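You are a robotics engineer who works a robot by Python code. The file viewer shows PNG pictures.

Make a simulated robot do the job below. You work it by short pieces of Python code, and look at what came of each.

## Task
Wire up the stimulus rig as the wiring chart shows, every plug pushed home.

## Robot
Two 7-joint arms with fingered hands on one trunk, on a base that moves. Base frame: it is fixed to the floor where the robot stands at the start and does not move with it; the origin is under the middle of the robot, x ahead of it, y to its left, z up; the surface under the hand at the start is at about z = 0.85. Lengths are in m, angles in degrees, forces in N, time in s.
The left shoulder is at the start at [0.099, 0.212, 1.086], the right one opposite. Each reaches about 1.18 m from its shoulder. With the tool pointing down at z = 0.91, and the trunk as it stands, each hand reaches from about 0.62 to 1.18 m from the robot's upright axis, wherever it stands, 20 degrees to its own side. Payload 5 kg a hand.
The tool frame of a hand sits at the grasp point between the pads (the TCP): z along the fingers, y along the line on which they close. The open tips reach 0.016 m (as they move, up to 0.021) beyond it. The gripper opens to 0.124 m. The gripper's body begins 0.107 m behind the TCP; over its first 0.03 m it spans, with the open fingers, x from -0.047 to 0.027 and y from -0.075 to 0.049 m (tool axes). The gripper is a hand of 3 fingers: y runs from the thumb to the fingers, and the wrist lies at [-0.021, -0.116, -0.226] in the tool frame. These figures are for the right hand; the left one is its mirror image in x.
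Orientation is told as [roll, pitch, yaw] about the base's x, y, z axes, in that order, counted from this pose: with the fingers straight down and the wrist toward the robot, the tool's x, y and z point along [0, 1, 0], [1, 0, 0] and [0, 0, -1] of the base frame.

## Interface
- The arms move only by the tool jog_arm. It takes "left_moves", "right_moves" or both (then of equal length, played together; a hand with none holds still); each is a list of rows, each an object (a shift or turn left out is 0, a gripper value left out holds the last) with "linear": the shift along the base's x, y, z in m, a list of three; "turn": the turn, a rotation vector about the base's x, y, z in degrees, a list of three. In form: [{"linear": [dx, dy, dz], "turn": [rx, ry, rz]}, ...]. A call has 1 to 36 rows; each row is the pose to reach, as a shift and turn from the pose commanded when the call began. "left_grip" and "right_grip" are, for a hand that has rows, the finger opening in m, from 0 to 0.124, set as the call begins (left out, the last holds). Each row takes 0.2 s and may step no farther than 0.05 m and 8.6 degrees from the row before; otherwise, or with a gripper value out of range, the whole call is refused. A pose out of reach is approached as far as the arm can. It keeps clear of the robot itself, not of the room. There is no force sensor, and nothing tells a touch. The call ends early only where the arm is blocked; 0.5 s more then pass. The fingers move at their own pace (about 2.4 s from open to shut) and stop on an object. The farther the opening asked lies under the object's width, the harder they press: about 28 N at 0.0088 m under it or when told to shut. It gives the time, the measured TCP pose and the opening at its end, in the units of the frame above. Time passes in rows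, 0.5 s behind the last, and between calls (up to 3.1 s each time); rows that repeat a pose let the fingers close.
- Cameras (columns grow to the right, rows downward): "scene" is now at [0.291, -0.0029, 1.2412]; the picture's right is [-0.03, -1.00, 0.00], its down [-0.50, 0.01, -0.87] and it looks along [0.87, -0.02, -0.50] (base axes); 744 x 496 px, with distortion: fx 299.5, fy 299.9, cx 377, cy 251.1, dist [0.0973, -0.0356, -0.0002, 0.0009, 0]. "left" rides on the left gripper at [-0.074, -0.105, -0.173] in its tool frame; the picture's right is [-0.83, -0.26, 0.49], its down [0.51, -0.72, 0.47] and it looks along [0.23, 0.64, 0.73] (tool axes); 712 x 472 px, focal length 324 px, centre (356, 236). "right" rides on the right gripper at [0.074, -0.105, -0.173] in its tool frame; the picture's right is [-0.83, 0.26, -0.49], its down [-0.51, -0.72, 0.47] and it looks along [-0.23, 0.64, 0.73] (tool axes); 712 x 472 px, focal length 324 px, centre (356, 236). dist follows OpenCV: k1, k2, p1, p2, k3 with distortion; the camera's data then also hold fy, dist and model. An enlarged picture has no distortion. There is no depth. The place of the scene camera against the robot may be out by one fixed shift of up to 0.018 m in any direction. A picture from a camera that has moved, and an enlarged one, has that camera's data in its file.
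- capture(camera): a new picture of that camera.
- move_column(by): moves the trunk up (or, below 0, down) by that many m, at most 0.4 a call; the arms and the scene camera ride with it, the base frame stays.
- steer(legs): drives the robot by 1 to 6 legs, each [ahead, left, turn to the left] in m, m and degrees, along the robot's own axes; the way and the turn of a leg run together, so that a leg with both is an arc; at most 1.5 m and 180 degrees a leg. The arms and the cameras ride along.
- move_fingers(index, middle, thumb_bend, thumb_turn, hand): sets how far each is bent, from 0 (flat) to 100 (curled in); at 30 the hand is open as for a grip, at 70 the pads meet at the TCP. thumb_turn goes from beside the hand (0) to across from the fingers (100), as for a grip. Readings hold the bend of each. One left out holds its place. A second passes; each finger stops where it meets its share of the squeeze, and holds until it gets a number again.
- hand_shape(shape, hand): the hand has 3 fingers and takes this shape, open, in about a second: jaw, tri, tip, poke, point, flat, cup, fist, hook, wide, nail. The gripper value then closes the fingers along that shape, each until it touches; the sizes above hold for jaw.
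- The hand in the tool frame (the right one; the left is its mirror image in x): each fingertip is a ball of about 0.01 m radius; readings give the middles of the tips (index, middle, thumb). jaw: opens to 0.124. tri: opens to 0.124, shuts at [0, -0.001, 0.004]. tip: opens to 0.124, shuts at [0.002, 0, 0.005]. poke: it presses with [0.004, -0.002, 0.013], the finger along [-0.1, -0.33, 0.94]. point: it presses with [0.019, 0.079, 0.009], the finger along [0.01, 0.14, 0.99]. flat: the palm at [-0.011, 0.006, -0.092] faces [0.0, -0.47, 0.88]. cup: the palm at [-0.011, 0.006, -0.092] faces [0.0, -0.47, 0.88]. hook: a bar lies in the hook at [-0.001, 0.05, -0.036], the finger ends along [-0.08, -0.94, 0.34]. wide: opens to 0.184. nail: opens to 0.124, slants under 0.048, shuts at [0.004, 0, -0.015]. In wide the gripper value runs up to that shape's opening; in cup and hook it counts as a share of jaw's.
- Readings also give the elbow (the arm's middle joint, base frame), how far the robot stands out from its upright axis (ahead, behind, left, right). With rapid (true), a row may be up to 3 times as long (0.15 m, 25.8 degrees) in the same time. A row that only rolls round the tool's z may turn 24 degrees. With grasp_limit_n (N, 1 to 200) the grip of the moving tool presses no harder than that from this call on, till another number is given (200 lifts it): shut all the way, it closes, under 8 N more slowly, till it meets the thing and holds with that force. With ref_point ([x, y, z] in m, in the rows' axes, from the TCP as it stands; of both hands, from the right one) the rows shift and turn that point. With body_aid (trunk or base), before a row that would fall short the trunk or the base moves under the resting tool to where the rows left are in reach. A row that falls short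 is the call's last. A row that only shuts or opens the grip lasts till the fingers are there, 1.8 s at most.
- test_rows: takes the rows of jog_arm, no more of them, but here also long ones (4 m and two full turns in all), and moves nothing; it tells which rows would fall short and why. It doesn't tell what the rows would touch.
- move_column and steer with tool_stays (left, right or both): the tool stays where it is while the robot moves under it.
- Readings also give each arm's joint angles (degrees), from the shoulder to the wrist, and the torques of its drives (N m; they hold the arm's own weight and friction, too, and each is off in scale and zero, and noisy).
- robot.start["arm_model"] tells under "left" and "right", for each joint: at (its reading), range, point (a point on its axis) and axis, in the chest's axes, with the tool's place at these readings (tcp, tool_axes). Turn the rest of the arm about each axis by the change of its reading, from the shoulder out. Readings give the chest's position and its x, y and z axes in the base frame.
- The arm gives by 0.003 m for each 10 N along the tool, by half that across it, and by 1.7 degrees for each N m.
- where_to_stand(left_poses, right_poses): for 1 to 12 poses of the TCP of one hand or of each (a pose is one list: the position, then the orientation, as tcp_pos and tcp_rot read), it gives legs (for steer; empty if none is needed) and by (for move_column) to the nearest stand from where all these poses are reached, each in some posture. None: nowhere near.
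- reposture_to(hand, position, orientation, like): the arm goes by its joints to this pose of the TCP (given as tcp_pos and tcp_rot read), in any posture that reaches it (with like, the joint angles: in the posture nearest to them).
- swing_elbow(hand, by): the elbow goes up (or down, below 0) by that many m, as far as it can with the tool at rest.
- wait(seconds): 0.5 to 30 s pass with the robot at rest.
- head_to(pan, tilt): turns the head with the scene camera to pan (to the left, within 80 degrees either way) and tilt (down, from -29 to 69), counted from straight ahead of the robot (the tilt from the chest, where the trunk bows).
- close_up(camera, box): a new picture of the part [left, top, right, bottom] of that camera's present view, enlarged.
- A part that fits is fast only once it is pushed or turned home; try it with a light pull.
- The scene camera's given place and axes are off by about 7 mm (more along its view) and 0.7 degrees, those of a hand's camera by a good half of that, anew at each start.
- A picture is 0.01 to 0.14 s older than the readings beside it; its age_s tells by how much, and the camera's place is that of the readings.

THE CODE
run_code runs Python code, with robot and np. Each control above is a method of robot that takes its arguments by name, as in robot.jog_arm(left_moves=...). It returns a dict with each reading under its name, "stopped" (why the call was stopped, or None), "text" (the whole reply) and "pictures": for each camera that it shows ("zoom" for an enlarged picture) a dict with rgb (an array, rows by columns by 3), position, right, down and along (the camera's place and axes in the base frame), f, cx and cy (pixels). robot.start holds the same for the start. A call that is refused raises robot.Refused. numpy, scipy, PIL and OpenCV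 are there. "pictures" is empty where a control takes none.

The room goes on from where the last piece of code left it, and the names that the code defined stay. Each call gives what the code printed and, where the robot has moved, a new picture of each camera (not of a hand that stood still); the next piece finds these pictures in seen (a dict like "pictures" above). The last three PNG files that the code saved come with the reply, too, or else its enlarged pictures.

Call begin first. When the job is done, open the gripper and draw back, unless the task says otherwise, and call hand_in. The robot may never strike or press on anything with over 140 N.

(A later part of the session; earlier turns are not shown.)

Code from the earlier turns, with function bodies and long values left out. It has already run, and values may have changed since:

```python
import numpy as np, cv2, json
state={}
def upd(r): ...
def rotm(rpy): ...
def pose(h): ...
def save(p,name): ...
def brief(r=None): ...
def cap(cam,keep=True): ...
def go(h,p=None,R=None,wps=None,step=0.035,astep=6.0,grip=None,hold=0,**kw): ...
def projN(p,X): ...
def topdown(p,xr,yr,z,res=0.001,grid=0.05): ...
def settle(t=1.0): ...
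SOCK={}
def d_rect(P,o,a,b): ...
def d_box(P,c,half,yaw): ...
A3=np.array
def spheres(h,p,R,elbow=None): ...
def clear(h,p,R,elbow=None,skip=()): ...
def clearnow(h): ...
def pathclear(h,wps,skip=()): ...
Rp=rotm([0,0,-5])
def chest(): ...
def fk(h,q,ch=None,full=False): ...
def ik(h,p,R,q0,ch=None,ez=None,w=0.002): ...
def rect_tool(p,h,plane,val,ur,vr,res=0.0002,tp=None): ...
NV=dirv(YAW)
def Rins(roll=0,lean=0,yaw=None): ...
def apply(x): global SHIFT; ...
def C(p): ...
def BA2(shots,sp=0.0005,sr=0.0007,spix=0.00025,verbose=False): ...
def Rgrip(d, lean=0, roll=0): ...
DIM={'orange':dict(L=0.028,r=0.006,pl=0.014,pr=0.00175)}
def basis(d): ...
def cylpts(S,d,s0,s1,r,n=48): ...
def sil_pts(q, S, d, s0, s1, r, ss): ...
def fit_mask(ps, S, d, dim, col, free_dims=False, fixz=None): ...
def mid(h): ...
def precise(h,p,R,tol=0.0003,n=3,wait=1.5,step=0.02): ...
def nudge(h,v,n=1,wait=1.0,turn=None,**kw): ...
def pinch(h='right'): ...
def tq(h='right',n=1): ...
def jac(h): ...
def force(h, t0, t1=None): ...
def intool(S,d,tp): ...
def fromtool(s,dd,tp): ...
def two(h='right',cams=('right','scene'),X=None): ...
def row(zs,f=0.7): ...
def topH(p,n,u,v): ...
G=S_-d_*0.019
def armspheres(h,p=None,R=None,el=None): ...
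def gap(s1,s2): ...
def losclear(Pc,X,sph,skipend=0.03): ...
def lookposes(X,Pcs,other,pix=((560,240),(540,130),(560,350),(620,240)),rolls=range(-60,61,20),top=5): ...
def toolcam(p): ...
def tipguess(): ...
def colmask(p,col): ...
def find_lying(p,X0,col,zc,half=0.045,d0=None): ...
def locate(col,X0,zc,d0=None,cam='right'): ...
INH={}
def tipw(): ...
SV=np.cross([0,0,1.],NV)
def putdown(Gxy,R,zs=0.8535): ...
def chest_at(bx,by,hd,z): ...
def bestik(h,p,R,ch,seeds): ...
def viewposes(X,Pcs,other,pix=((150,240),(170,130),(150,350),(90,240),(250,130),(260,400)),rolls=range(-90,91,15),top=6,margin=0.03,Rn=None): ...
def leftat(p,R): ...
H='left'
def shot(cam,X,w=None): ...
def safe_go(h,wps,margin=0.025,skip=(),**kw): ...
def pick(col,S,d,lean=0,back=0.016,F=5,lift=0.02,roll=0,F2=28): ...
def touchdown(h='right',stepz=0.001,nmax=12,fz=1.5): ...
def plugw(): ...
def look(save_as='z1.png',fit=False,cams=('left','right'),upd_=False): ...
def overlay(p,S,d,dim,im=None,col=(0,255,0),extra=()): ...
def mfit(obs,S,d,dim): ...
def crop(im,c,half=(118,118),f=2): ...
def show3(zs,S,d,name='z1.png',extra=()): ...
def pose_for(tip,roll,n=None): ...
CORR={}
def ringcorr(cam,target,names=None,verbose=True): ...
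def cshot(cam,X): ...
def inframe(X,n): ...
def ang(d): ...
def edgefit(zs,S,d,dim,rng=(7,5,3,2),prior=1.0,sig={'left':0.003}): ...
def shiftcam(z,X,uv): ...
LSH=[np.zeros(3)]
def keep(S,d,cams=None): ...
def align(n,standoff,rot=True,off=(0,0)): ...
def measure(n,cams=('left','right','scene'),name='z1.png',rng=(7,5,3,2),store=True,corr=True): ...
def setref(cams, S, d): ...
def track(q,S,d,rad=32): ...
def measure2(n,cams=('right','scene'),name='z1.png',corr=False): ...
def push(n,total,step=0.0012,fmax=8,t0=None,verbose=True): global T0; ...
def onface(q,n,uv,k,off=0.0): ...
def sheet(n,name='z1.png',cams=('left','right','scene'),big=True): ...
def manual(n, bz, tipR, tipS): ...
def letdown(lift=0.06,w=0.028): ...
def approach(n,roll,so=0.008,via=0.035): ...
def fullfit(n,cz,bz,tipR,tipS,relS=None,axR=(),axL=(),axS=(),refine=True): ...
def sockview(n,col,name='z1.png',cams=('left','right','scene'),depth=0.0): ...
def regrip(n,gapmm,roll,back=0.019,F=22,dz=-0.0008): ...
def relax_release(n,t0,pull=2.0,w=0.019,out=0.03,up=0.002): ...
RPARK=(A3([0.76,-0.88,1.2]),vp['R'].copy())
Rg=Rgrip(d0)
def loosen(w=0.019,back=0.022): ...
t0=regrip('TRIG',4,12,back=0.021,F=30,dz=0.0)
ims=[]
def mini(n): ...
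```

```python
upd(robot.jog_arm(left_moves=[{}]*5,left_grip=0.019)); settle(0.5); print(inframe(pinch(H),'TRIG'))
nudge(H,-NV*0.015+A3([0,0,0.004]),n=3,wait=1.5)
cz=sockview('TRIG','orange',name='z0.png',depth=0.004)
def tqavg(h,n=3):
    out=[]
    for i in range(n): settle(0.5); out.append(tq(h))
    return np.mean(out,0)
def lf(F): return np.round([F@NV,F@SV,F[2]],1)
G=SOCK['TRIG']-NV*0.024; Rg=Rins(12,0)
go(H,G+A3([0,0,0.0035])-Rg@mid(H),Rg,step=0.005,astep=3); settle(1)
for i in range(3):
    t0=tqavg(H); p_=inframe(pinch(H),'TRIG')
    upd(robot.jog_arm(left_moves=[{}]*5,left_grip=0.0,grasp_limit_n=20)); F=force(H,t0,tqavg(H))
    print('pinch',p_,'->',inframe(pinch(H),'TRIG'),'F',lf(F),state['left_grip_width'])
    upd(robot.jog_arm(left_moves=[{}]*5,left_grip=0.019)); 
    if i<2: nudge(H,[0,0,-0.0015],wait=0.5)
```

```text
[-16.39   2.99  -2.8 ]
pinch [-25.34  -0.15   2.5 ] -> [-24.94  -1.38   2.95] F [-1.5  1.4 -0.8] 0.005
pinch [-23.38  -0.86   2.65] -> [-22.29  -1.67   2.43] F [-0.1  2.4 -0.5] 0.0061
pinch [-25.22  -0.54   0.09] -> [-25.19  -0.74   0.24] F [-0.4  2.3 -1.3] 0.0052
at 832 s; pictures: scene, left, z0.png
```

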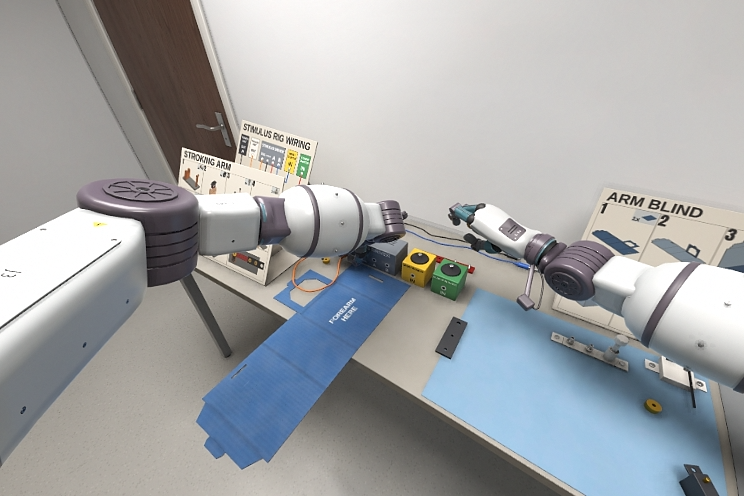

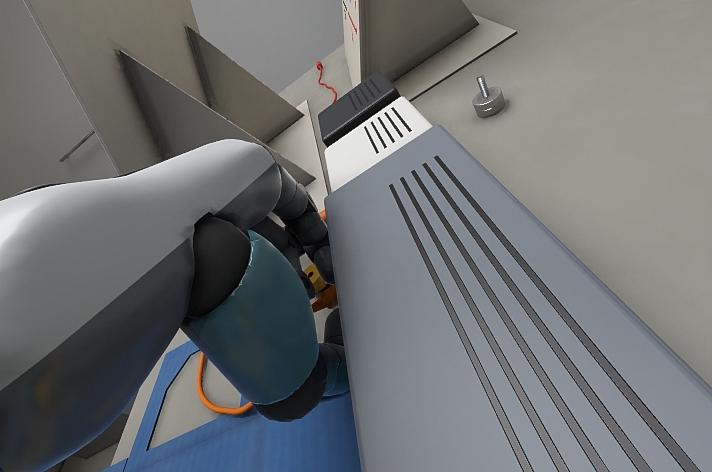

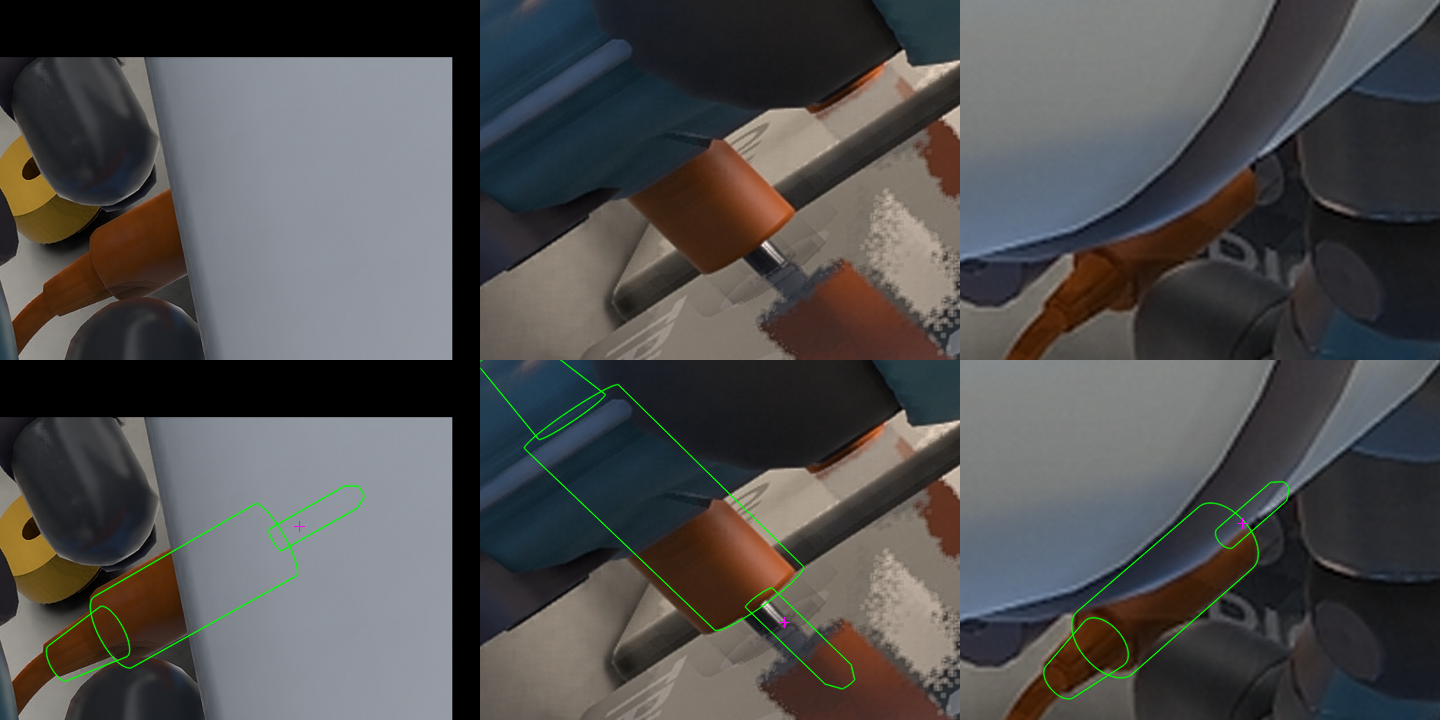

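```python
def home(n,gapmm,roll,F=25,fmax=18,dy=0.0007,dz=0.0008,nmax=16,behind=0.0065,step=0.0012,k=0.00022):
    dim=DIM[INH['col']]; S=SOCK[n]-NV*gapmm/1000; G=S-NV*(dim['L']+behind)+SV*dy+A3([0,0,dz]); Rg=Rins(roll,0)
    go(H,G-Rg@mid(H),Rg,step=0.005,astep=3); settle(1.0)
    dv=G-pinch(H)
    if np.linalg.norm(dv)>0.0012: nudge(H,dv*0.6,wait=0.5)
    t0=tqavg(H)
    upd(robot.jog_arm(**{H+'_moves':[{}]*5,H+'_grip':0.0},grasp_limit_n=F)); Fv=force(H,t0,tqavg(H,2)); print('closed',inframe(pinch(H),n),lf(Fv),state[H+'_grip_width'])
    ims=[mini(n)]; trav=0
    for i in range(nmax):
        lat=Fv-(Fv@NV)*NV
        nudge(H,NV*step+np.clip(lat*k,-0.0008,0.0008),wait=0); Fv=force(H,t0,tqavg(H,2)); trav+=step
        print(i,inframe(pinch(H),n),lf(Fv),state[H+'_grip_width'])
        if i%2==1: ims.append(mini(n))
        if -Fv@NV>fmax or inframe(pinch(H),n)[0]>-(dim['L']-0.004)*1000: break
    ims.append(mini(n)); save(np.hstack(ims[-6:]),'z0.png')
    return t0
nudge(H,-NV*0.014,n=3,wait=0)
t0=home('TRIG',4,12)
cz=sockview('TRIG','orange')
```

```text
closed [-38.62   0.66   2.48] [-3.1  3.6 -2.3] 0.0002
0 [-38.73   1.82   0.98] [-4.6  2.6 -2.2] 0.0002
1 [-38.55   2.07   0.68] [-6.3  2.2 -1.9] 0.0001
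2 [-38.52   3.78  -0.23] [-8.9  1.3 -2.9] 0.0002
3 [-36.92   3.28  -0.77] [-10.2   2.1  -2.7] 0.0001
4 [-37.41   3.54  -1.06] [-12.    0.2  -2.7] 0.0001
5 [-38.23   3.96  -0.62] [-14.8  -2.4  -2.7] 0.0002
6 [-37.75   4.19  -1.21] [-15.5  -0.1  -3.9] 0.0002
7 [-37.     3.66  -2.01] [-17.   -1.8  -2.8] 0.0006
8 [-36.48   3.51  -2.51] [-17.5  -0.9  -3.1] 0.0007
9 [-32.52   2.37  -3.92] [-16.1  -2.4  -5.6] 0.0003
10 [-32.32   2.39  -4.02] [-17.7  -2.6  -5.9] 0.0002
11 [-33.17   2.03  -4.77] [-17.3  -2.   -4.6] 0.0
12 [-20.75  -0.61  -9.92] [-0.5 -1.4 -5.2] 0.0
at 859 s; pictures: scene, left, z0.png, z1.png
```

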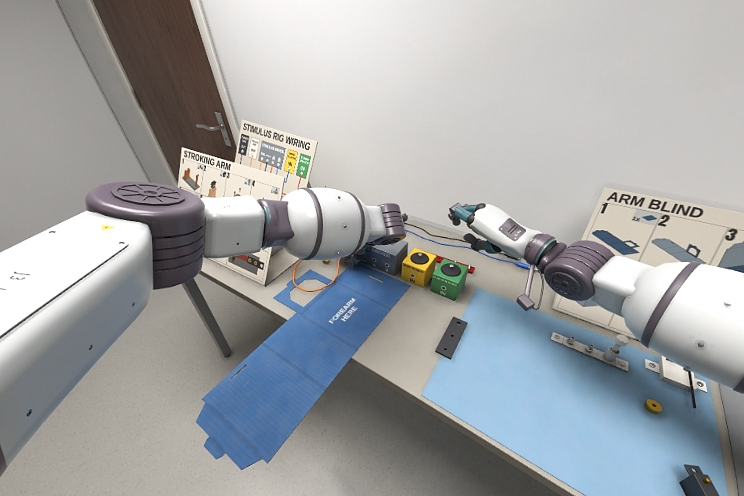

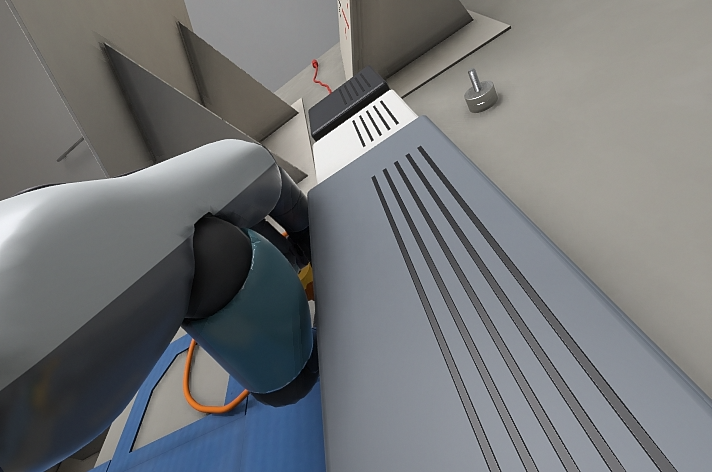

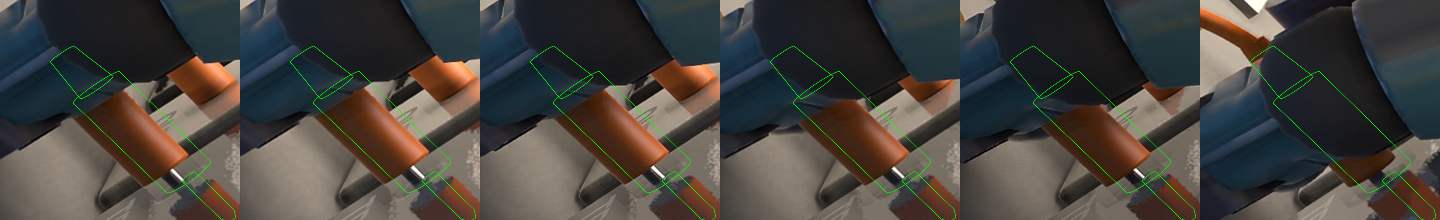

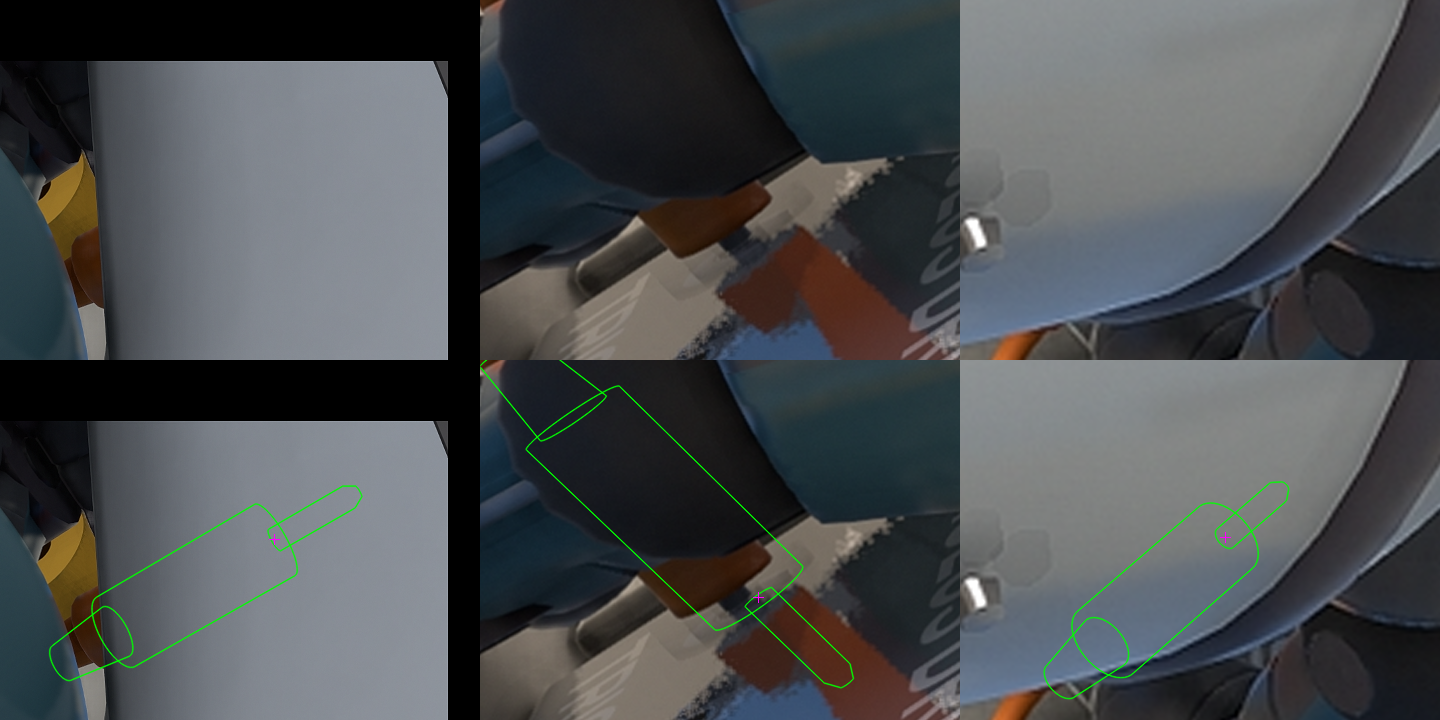

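```python
upd(robot.jog_arm(left_moves=[{}]*5,left_grip=0.021)); settle(0.5); print(inframe(pinch(H),'TRIG'))
nudge(H,-NV*0.02+A3([0,0,0.011]),n=4,wait=0); nudge(H,-NV*0.02+A3([0,0,0.03]),n=3,wait=0)
go(H,SOCK['TRIG']-NV*0.10+A3([0,0,0.07]),Rins(0,12),step=0.015,astep=4); settle(2); brief()
ringcorr('right','TRIG',names=['POWER','A','B']); ringcorr('scene','TRIG',names=['POWER','A','B']); ringcorr('left','TRIG',names=['POWER','A','B']); LC=CORR['left'].copy()
S=SOCK['TRIG']-NV*0.004
zs=[cshot(c,S-NV*0.01) for c in('left','right','scene')]; cz=show3(zs,S,NV,extra=[SOCK['TRIG']])
```

```text
[-19.96   0.64  -5.91]
left [0.7139, -0.3045, 0.9516] [-11.9, 0.2, 85.0] w 0.0227 nail q [105.4, 44.8, -97.5, 94.6, 47.9, -90.2, 127.9] elb [0.2619, -0.1937, 1.2579]
right [0.8377, -0.6185, 1.0358] [-36.8, -49.2, 93.9] w 0.029 nail q [85.5, 46.1, -80.6, 93.7, 57.9, 10.5, -9.6] elb [0.5058, -1.2195, 1.1491]
t 867.4 base [-0.0002, -0.8073, 15.2] chest [0.0344, -0.7986, 1.3071] trunk [-0.489, 0.075] out [0.868, 0.26, 0.609, 0.618]
right corr mm [0.25 0.04 0.34] {'POWER': [-0.2, -0.0, -0.3], 'A': [-0.1, -0.1, -0.4], 'B': [-0.5, 0.1, -0.3]}
scene corr mm [-0.02  0.14  0.07] {'POWER': [-0.0, -0.1, -0.1], 'A': [0.1, -0.2, 0.0], 'B': [0.1, -0.2, -0.0]}
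left corr mm [-1.18  0.08 -0.27] {'POWER': [1.3, -0.2, 0.3], 'A': [1.0, 0.1, 0.3]}
at 867 s; pictures: scene, left, z1.png
```

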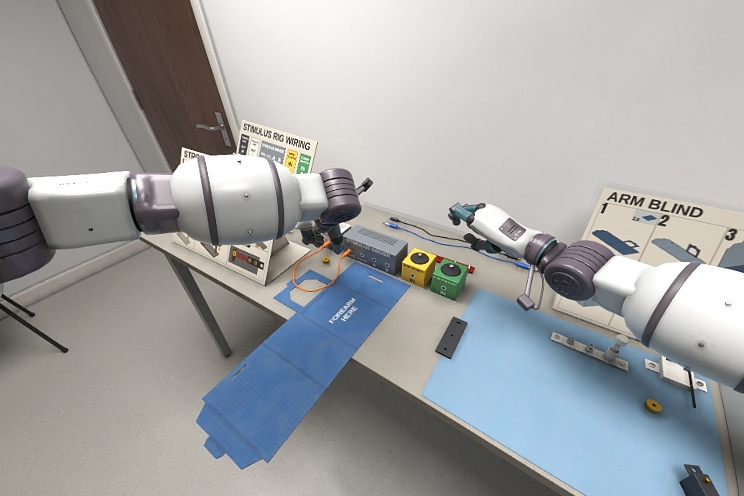

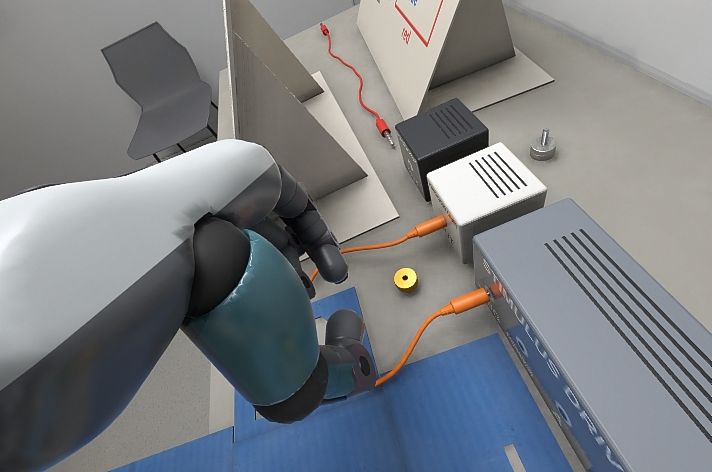

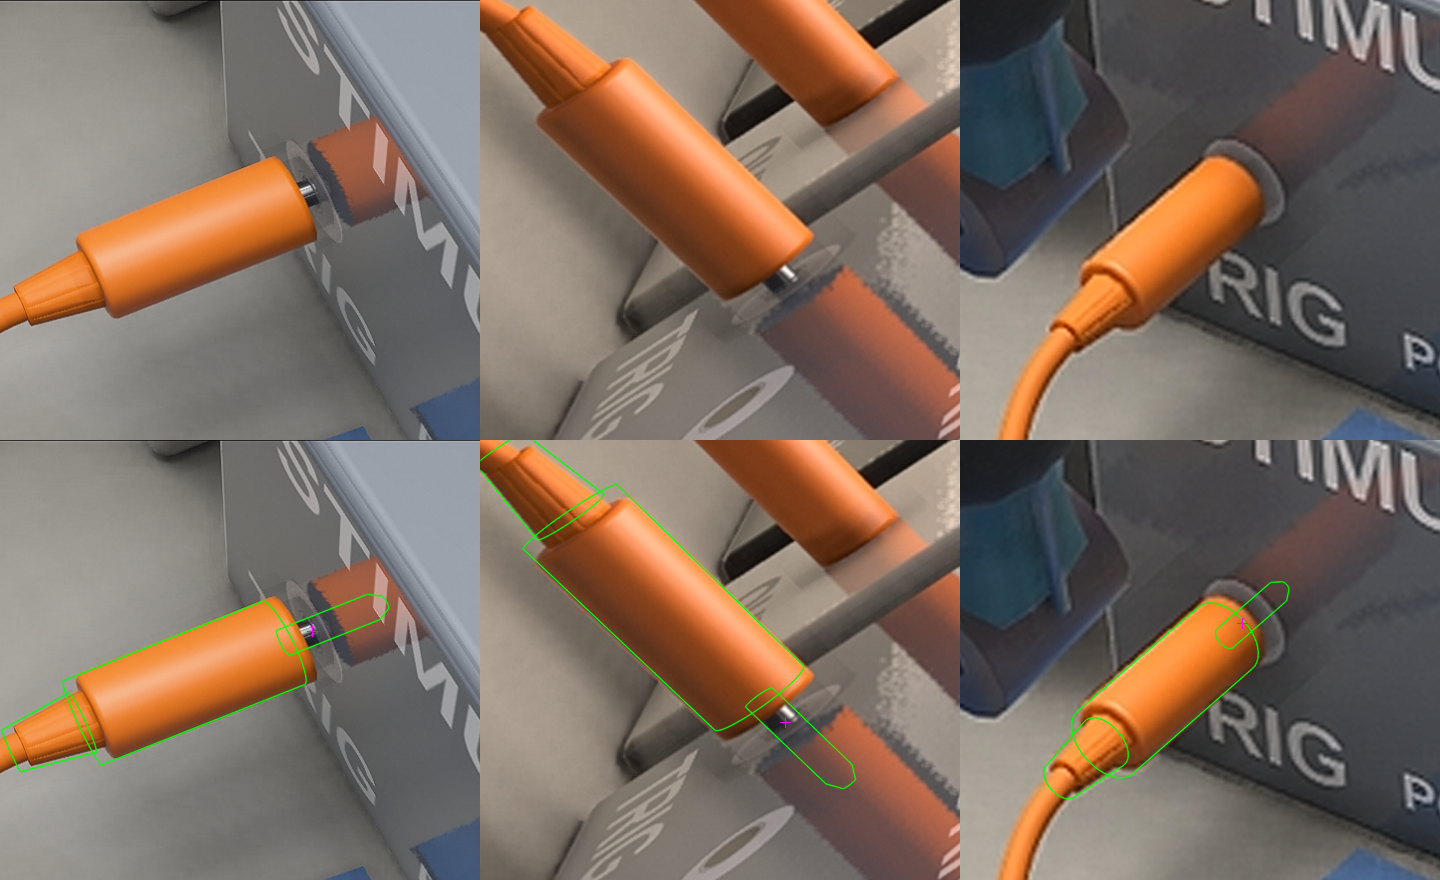

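```python
def balls(z,im=None,h=None):
    h=h or H; im=np.asarray(z['rgb']).astype(np.uint8).copy() if im is None else im; q=C(z); P_,R_=pose(h)
    for k,r in((0,0.0095),(2,0.0105)):
        X=P_+R_@A3(state[h+'_fingertips'][k]); w=X-q['position']; w/=np.linalg.norm(w); a,b_=basis(w); th=np.linspace(0,2*np.pi,60)[:,None]
        cv2.polylines(im,[((projN(q,X+r*(np.cos(th)*a+np.sin(th)*b_))-0.5)*16).astype(np.int32)],True,(255,255,0),1,cv2.LINE_AA,4)
    return im
Rg=Rins(12,0); G=SOCK['TRIG']-NV*0.0375+SV*0.0017+A3([0,0,0.003])
go(H,wps=[(G-NV*0.01+A3([0,0,0.03])-Rg@mid(H),Rg),(G-Rg@mid(H),Rg)],step=0.008,astep=3); settle(1.5)
r=robot.swing_elbow(hand='left',by=0.08); brief(r); settle(1.5); print(inframe(pinch(H),'TRIG'))
CORR['left']=pose(H)[1]@LSH[0]; ringcorr('right','TRIG',names=['POWER','A','B']); ringcorr('scene','TRIG',names=['POWER','A','B'])
zs=[cshot(c,pinch(H)) for c in('left','right','scene')]; cz=show3(zs,pinch(H),NV,name='_tmp.jpg')
save(np.hstack([balls(z,overlay(z,SOCK['TRIG']-NV*0.0027,NV,DIM['orange'])) for z in cz]),'z1.png')
```

```text
left [0.7707, -0.3028, 0.867] [-0.4, -11.8, 84.7] w 0.0227 nail q [114.5, 22.7, -128.9, 72.1, 62.0, -82.0, 130.0] elb [0.3886, -0.3128, 1.3063]
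right [0.837, -0.6199, 1.0354] [-36.8, -49.1, 93.8] w 0.029 nail q [85.3, 46.0, -80.7, 93.6, 57.9, 10.6, -9.5] elb [0.5034, -1.2187, 1.1514]
t 873.4 base [-0.0002, -0.8073, 15.2] chest [0.0338, -0.7992, 1.3069] trunk [-0.489, 0.075] out [0.916, 0.26, 0.467, 0.619]
[-39.08   2.4    3.14]
right corr mm [ 0.5  -0.05  0.31] {'B': [-0.5, 0.0, -0.3]}
scene corr mm [-0.11  0.23  0.01] {'A': [0.1, -0.2, 0.0], 'B': [0.1, -0.2, -0.0]}
at 875 s; pictures: scene, left, z1.png
```

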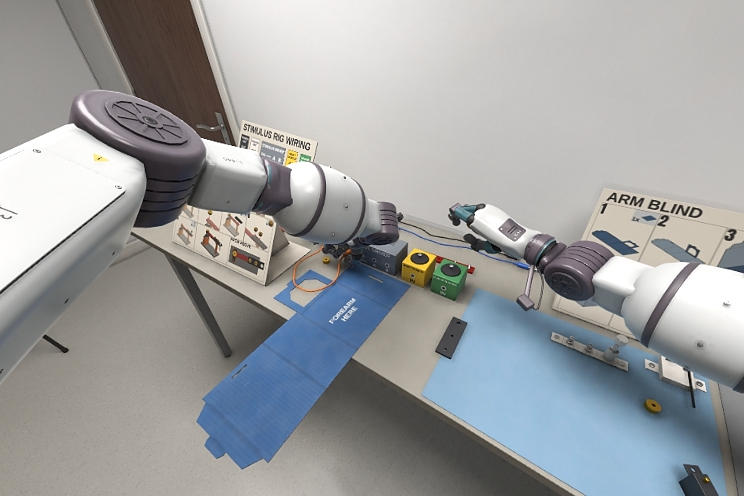

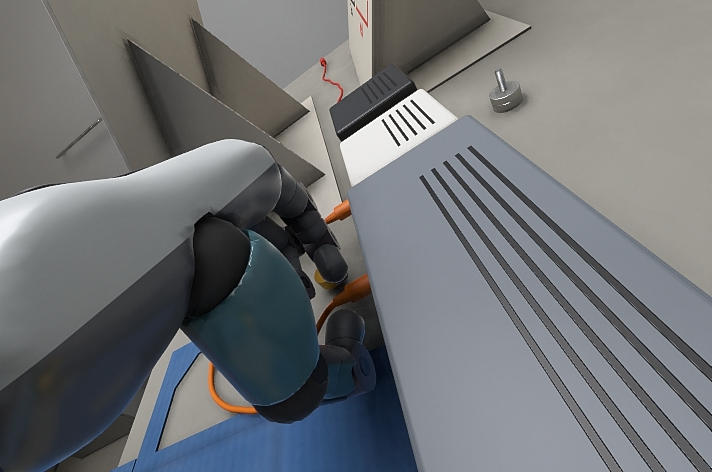

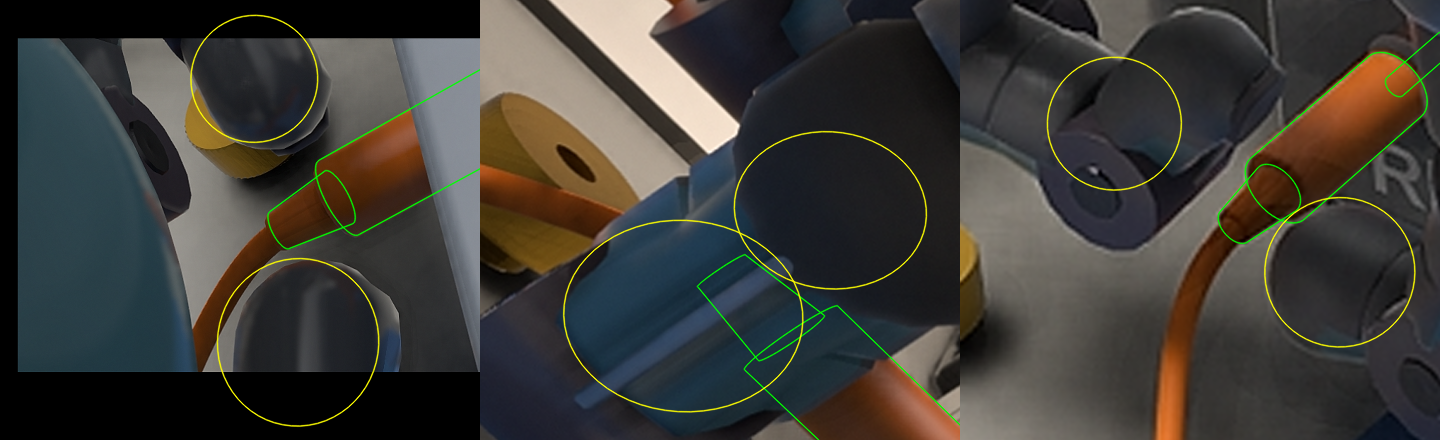

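```python
def stepper(n,t0,moves,fmax=20,xstop=None,pics=True):
    ims=[]
    for i,mv in enumerate(moves):
        nudge(H,(NV*mv[0]+SV*mv[1]+A3([0,0,mv[2]]))/1000,wait=0); Fv=force(H,t0,tqavg(H,2)); pf=inframe(pinch(H),n)
        print(i,mv,pf,lf(Fv),state[H+'_grip_width'])
        if pics: ims.append(mini(n))
        if -Fv@NV>fmax or (xstop and pf[0]>xstop) or abs(Fv[2])>8: break
    if pics: save(np.hstack([ims[int(k)] for k in np.unique(np.linspace(0,len(ims)-1,6).round())]),'z0.png')
    return Fv
nudge(H,NV*0.001-A3([0,0,0.0005]),wait=0.5)
t0=tqavg(H)
upd(robot.jog_arm(left_moves=[{}]*5,left_grip=0.0,grasp_limit_n=12)); print(inframe(pinch(H),'TRIG'),lf(force(H,t0,tqavg(H,2))),state['left_grip_width'])
stepper('TRIG',t0,[(1.2,0,0)]*10,fmax=14,xstop=-29)
```

```text
[-37.15   1.63   0.5 ] [-1.1 -0.7 -0.1] 0.0001
0 (1.2, 0, 0) [-37.74   1.27  -0.28] [-2.9  0.2 -1.2] 0.0001
1 (1.2, 0, 0) [-36.38   3.11   0.62] [-6.6 -0.7 -1.2] 0.0001
2 (1.2, 0, 0) [-36.83   2.57   0.22] [-9.8 -1.8 -2.6] 0.0
3 (1.2, 0, 0) [-36.17   2.84  -0.37] [-11.5  -1.7  -2.9] 0.0
4 (1.2, 0, 0) [-35.97   2.85  -0.57] [-12.2  -2.1  -2.9] 0.0001
5 (1.2, 0, 0) [-35.93   2.59   0.03] [-15.7  -2.6  -4.1] 0.0
at 890 s; pictures: scene, left, z0.png
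```

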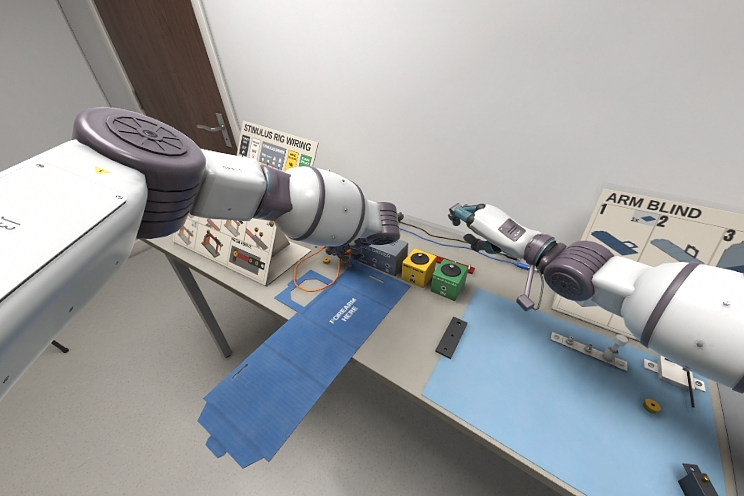

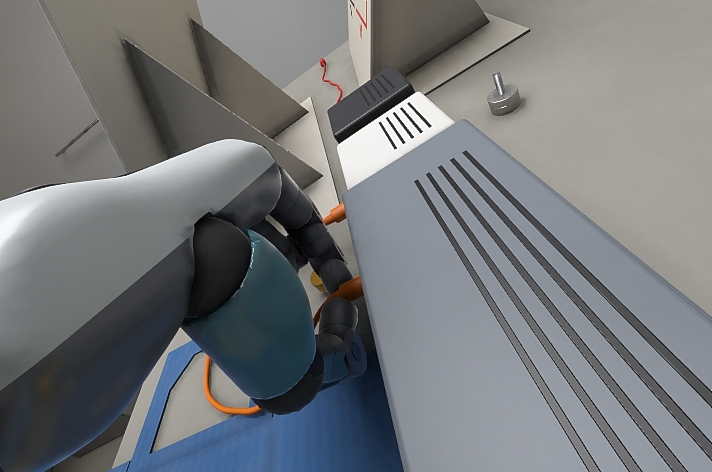

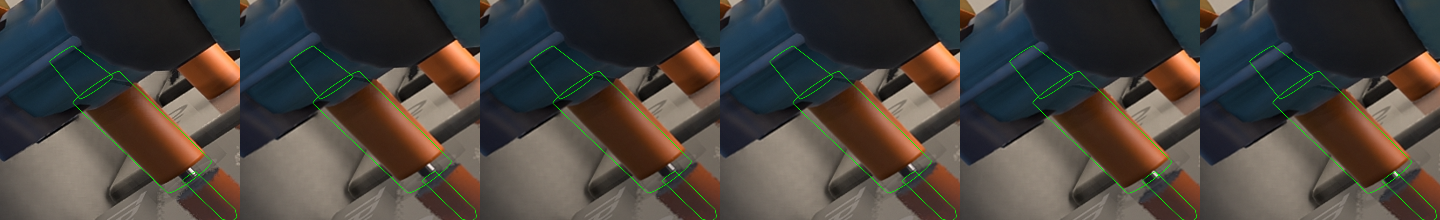

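```python
def mini(n):
    z=cshot('right',SOCK[n]-NV*0.005); q=show3([z],SOCK[n]+NV*0.003,NV,name='_tmp.jpg')[0]
    return q['rgb'][100:340,120:360].copy()
stepper('TRIG',t0,[(0,0,0),(0,-1.0,-0.7),(0.6,-0.6,0.7),(0.6,0.8,0.7),(0.6,-0.6,-1.2),(1.0,0,0),(1.0,0,0)],fmax=21,xstop=-28)
```

```text
0 (0, 0, 0) [-35.81   2.6   -0.08] [-15.8  -2.4  -3.6] 0.0
1 (0, -1.0, -0.7) [-35.79   2.4   -0.38] [-13.5  -0.7  -4.2] 0.0
2 (0.6, -0.6, 0.7) [-34.01   3.04   1.61] [-12.    1.6  -3.8] 0.0
3 (0.6, 0.8, 0.7) [-33.66   3.47   1.71] [-13.    0.3  -4.2] 0.0
4 (0.6, -0.6, -1.2) [-33.3    2.34  -0.97] [-13.7   1.1  -4.6] 0.0
5 (1.0, 0, 0) [-33.88   3.19  -1.47] [-14.3   0.4  -3.4] 0.0
6 (1.0, 0, 0) [-33.8    3.89  -1.5 ] [-15.5   1.1  -4.3] 0.0
at 899 s; pictures: scene, z0.png
```

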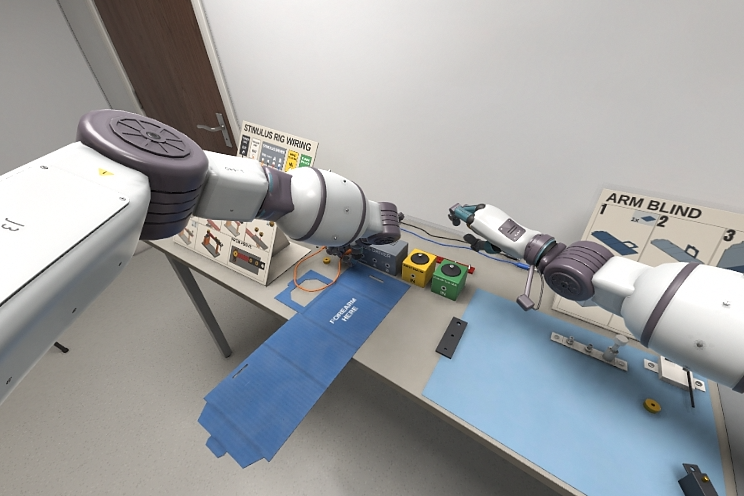

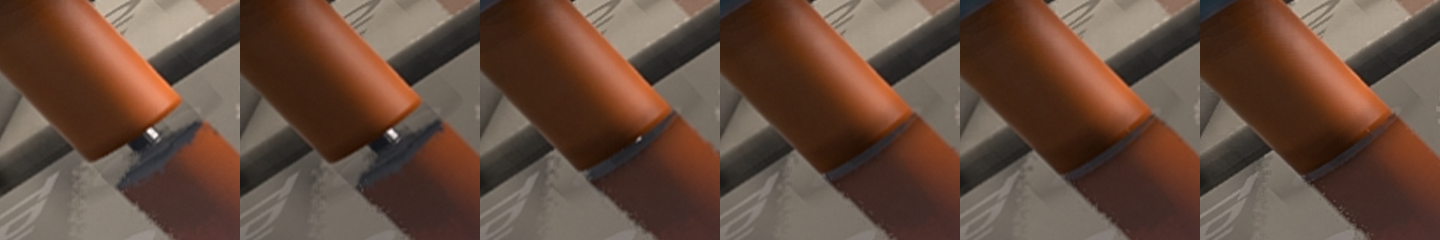

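```python
def finish(n,roll,w=0.021):
    dim=DIM[INH['col']]
    nudge(H,-NV*0.008,n=4,wait=0.5); upd(robot.jog_arm(**{H+'_moves':[{}]*5,H+'_grip':w})); settle(0.5)
    Rg=Rins(roll,0); G=SOCK[n]-NV*(dim['L']-0.008)+SV*0.0012+A3([0,0,0.001])
    go(H,G-Rg@mid(H),Rg,step=0.005,astep=3); settle(1.0); t0=tqavg(H,2)
    upd(robot.jog_arm(**{H+'_moves':[{}]*8,H+'_grip':0.0},grasp_limit_n=5)); settle(0.5)
    nudge(H,-NV*0.003,n=3,wait=0); print('light pull',lf(force(H,t0,tqavg(H,2))))
    upd(robot.jog_arm(**{H+'_moves':[{}]*5,H+'_grip':w})); settle(0.5)
    nudge(H,-NV*0.015+A3([0,0,0.004]),n=3,wait=0); nudge(H,-NV*0.02+A3([0,0,0.035]),n=3,wait=1.5)
finish('TRIG',12)
ringcorr('right','TRIG',names=['POWER','A','B'],verbose=False); cz=sockview('TRIG','orange',cams=('left','right'))
```

```text
light pull [ 4.4  1.3 -0.2]
at 918 s; pictures: scene, left, z1.png
```

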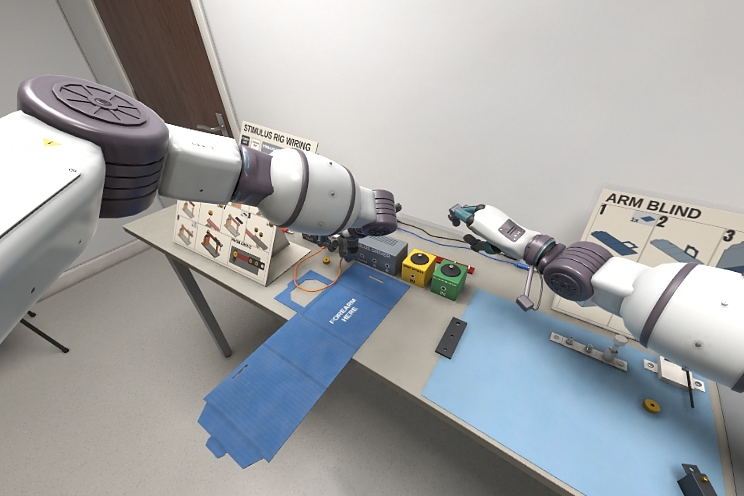

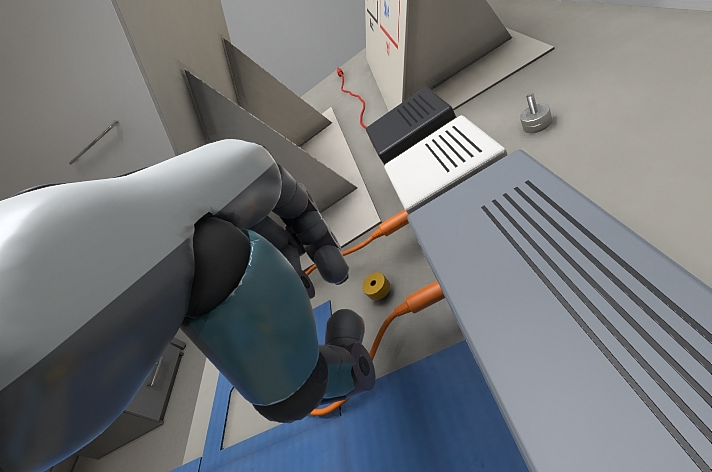

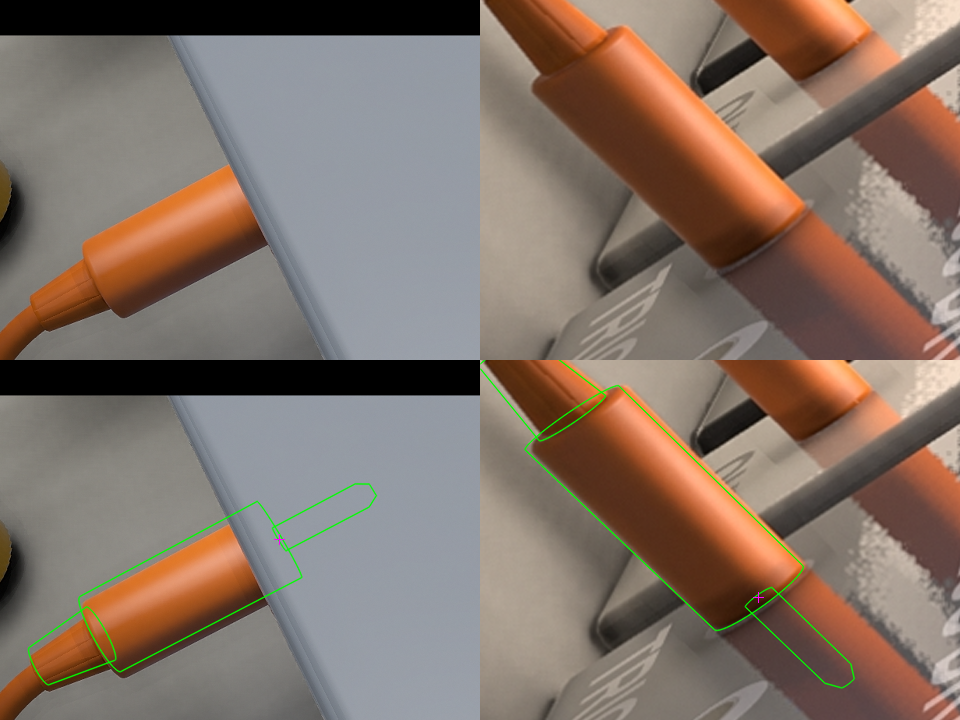

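```python
RPARK2=(A3([0.58,-1.12,1.27]),rotm([0,0,35]))
safe_go('right',[RPARK,RPARK2])
r=robot.swing_elbow(hand='left',by=-0.06); upd(r)
safe_go('left',[([0.75,-0.42,1.05],rotm([0,0,55])),([0.88,-0.62,1.03],rotm([0,0,10])),([0.95,-0.72,0.95],Rp)],step=0.03); settle(2); brief(); print(clearnow('left'))
upd(robot.head_to(pan=-5,tilt=38)); settle(2)
CORR['left']=pose(H)[1]@LSH[0]
bl=cap('left',False); save(topdown(bl,(0.86,1.14),(-0.93,-0.6),0.8565,res=0.0004,grid=0.02),'m1.png')
zk1=shot('left',[1.035,-0.765,0.856]); zb1=shot('left',[1.0,-0.805,0.857]); zs1=shot('scene',[1.02,-0.78,0.857])
save(row([zk1,zb1],1),'z1.png'); save(zs1,'z2.png')
```

```text
left [0.9474, -0.719, 0.9489] [-0.2, -0.1, -4.9] w 0.0211 nail q [105.6, 3.8, -97.7, 53.7, 67.1, -49.3, 40.4] elb [0.4584, -0.4675, 1.2488]
right [0.5783, -1.1225, 1.2676] [-0.1, 0.0, 35.1] w 0.029 nail q [42.9, 138.6, -26.9, 126.1, -36.5, 33.0, 158.2] elb [0.0967, -1.3419, 1.6351]
t 933.6 base [-0.0002, -0.8073, 15.2] chest [0.0331, -0.7995, 1.3081] trunk [-0.489, 0.075] out [1.009, 0.26, 0.295, 0.63]
{'boxes': (0.064, 2), 'wall': (0.067, 4), 'table': (0.103, 0)}
at 937 s; pictures: scene, right, left, m1.png, z1.png, z2.png
```

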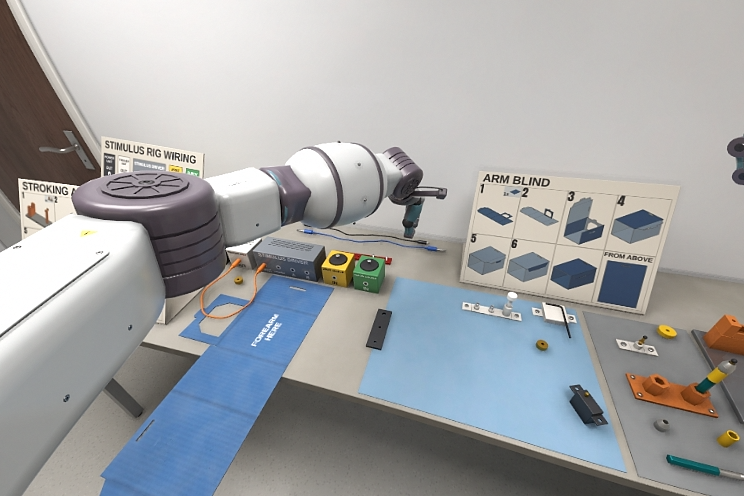

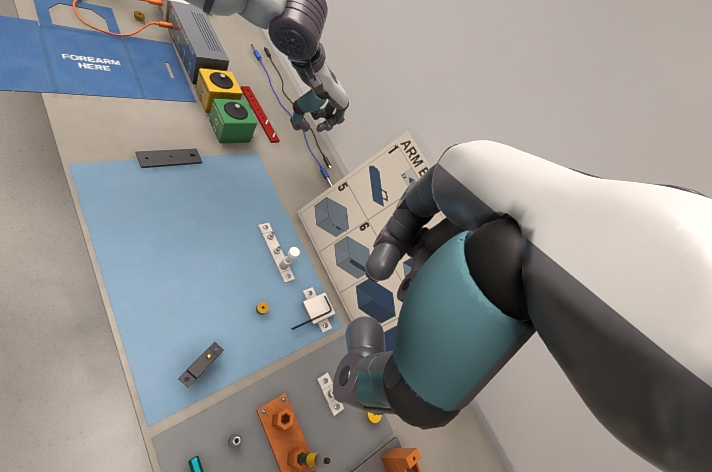

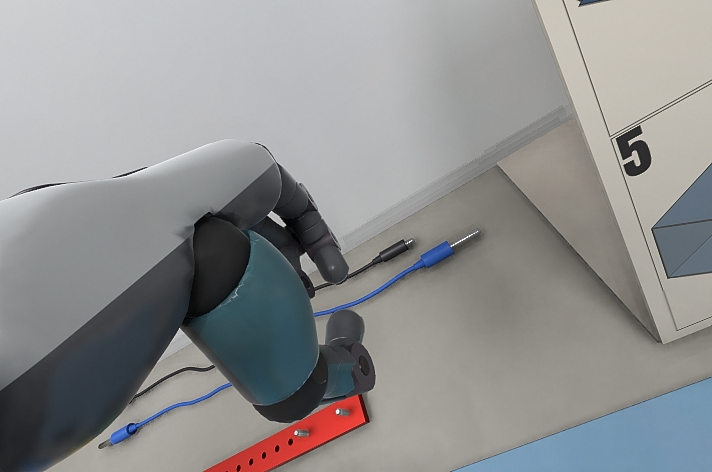

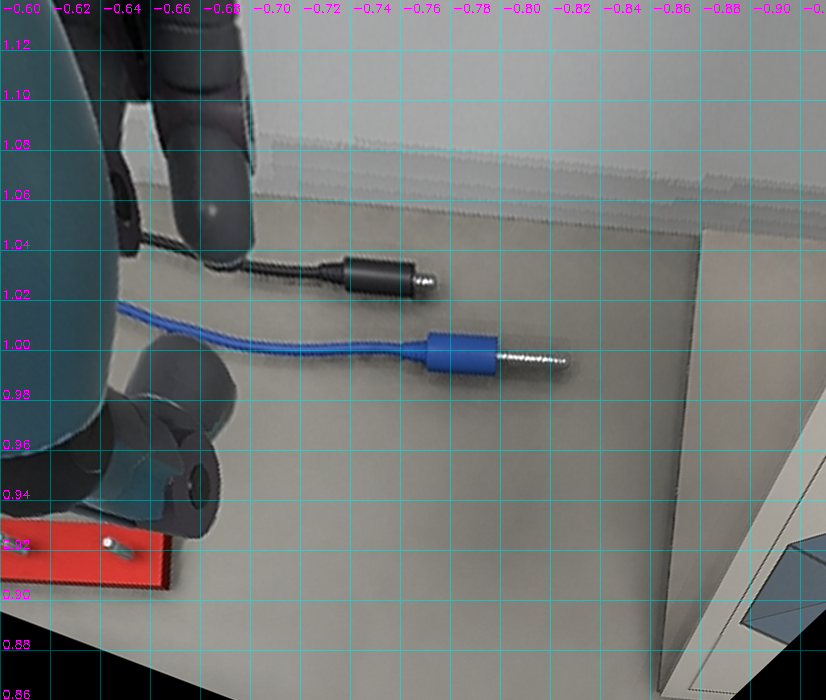

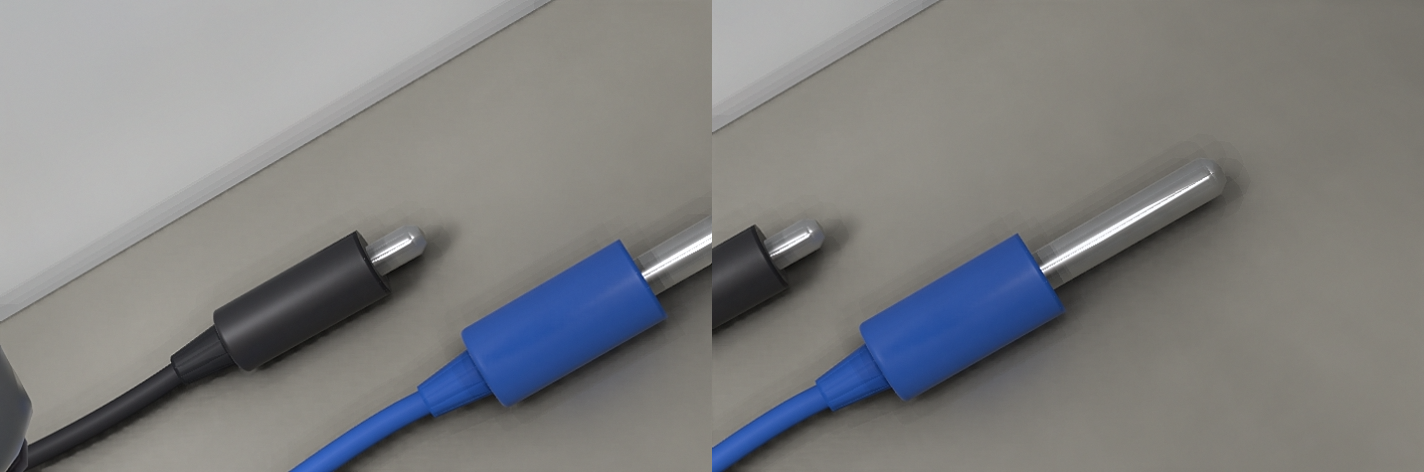

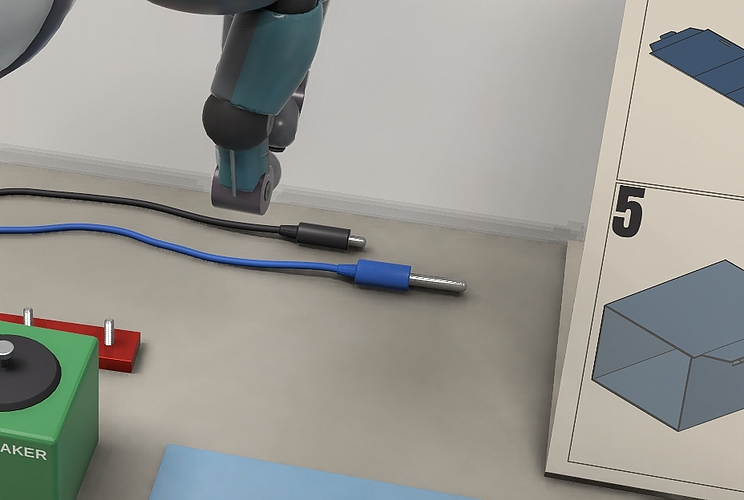

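```python
go(H,[0.975,-0.745,0.90],Rp,step=0.015); settle(1.5)
t0=tqavg(H,2)
for i in range(24):
    nudge(H,NV*0.0025,wait=0.5); F=force(H,t0)
    if -F@NV>2.0:
        F=force(H,t0,tqavg(H,2))
        if -F@NV>1.8: break
print(i,pose(H)[0],lf(F))
Pw=pose(H)[0].copy()
nudge(H,-NV*0.02,n=2,wait=1)
```

```text
23 [ 1.0074 -0.7477  0.9017] [ 10.   -0.8 -21.4]
at 977 s; pictures: scene, left
```

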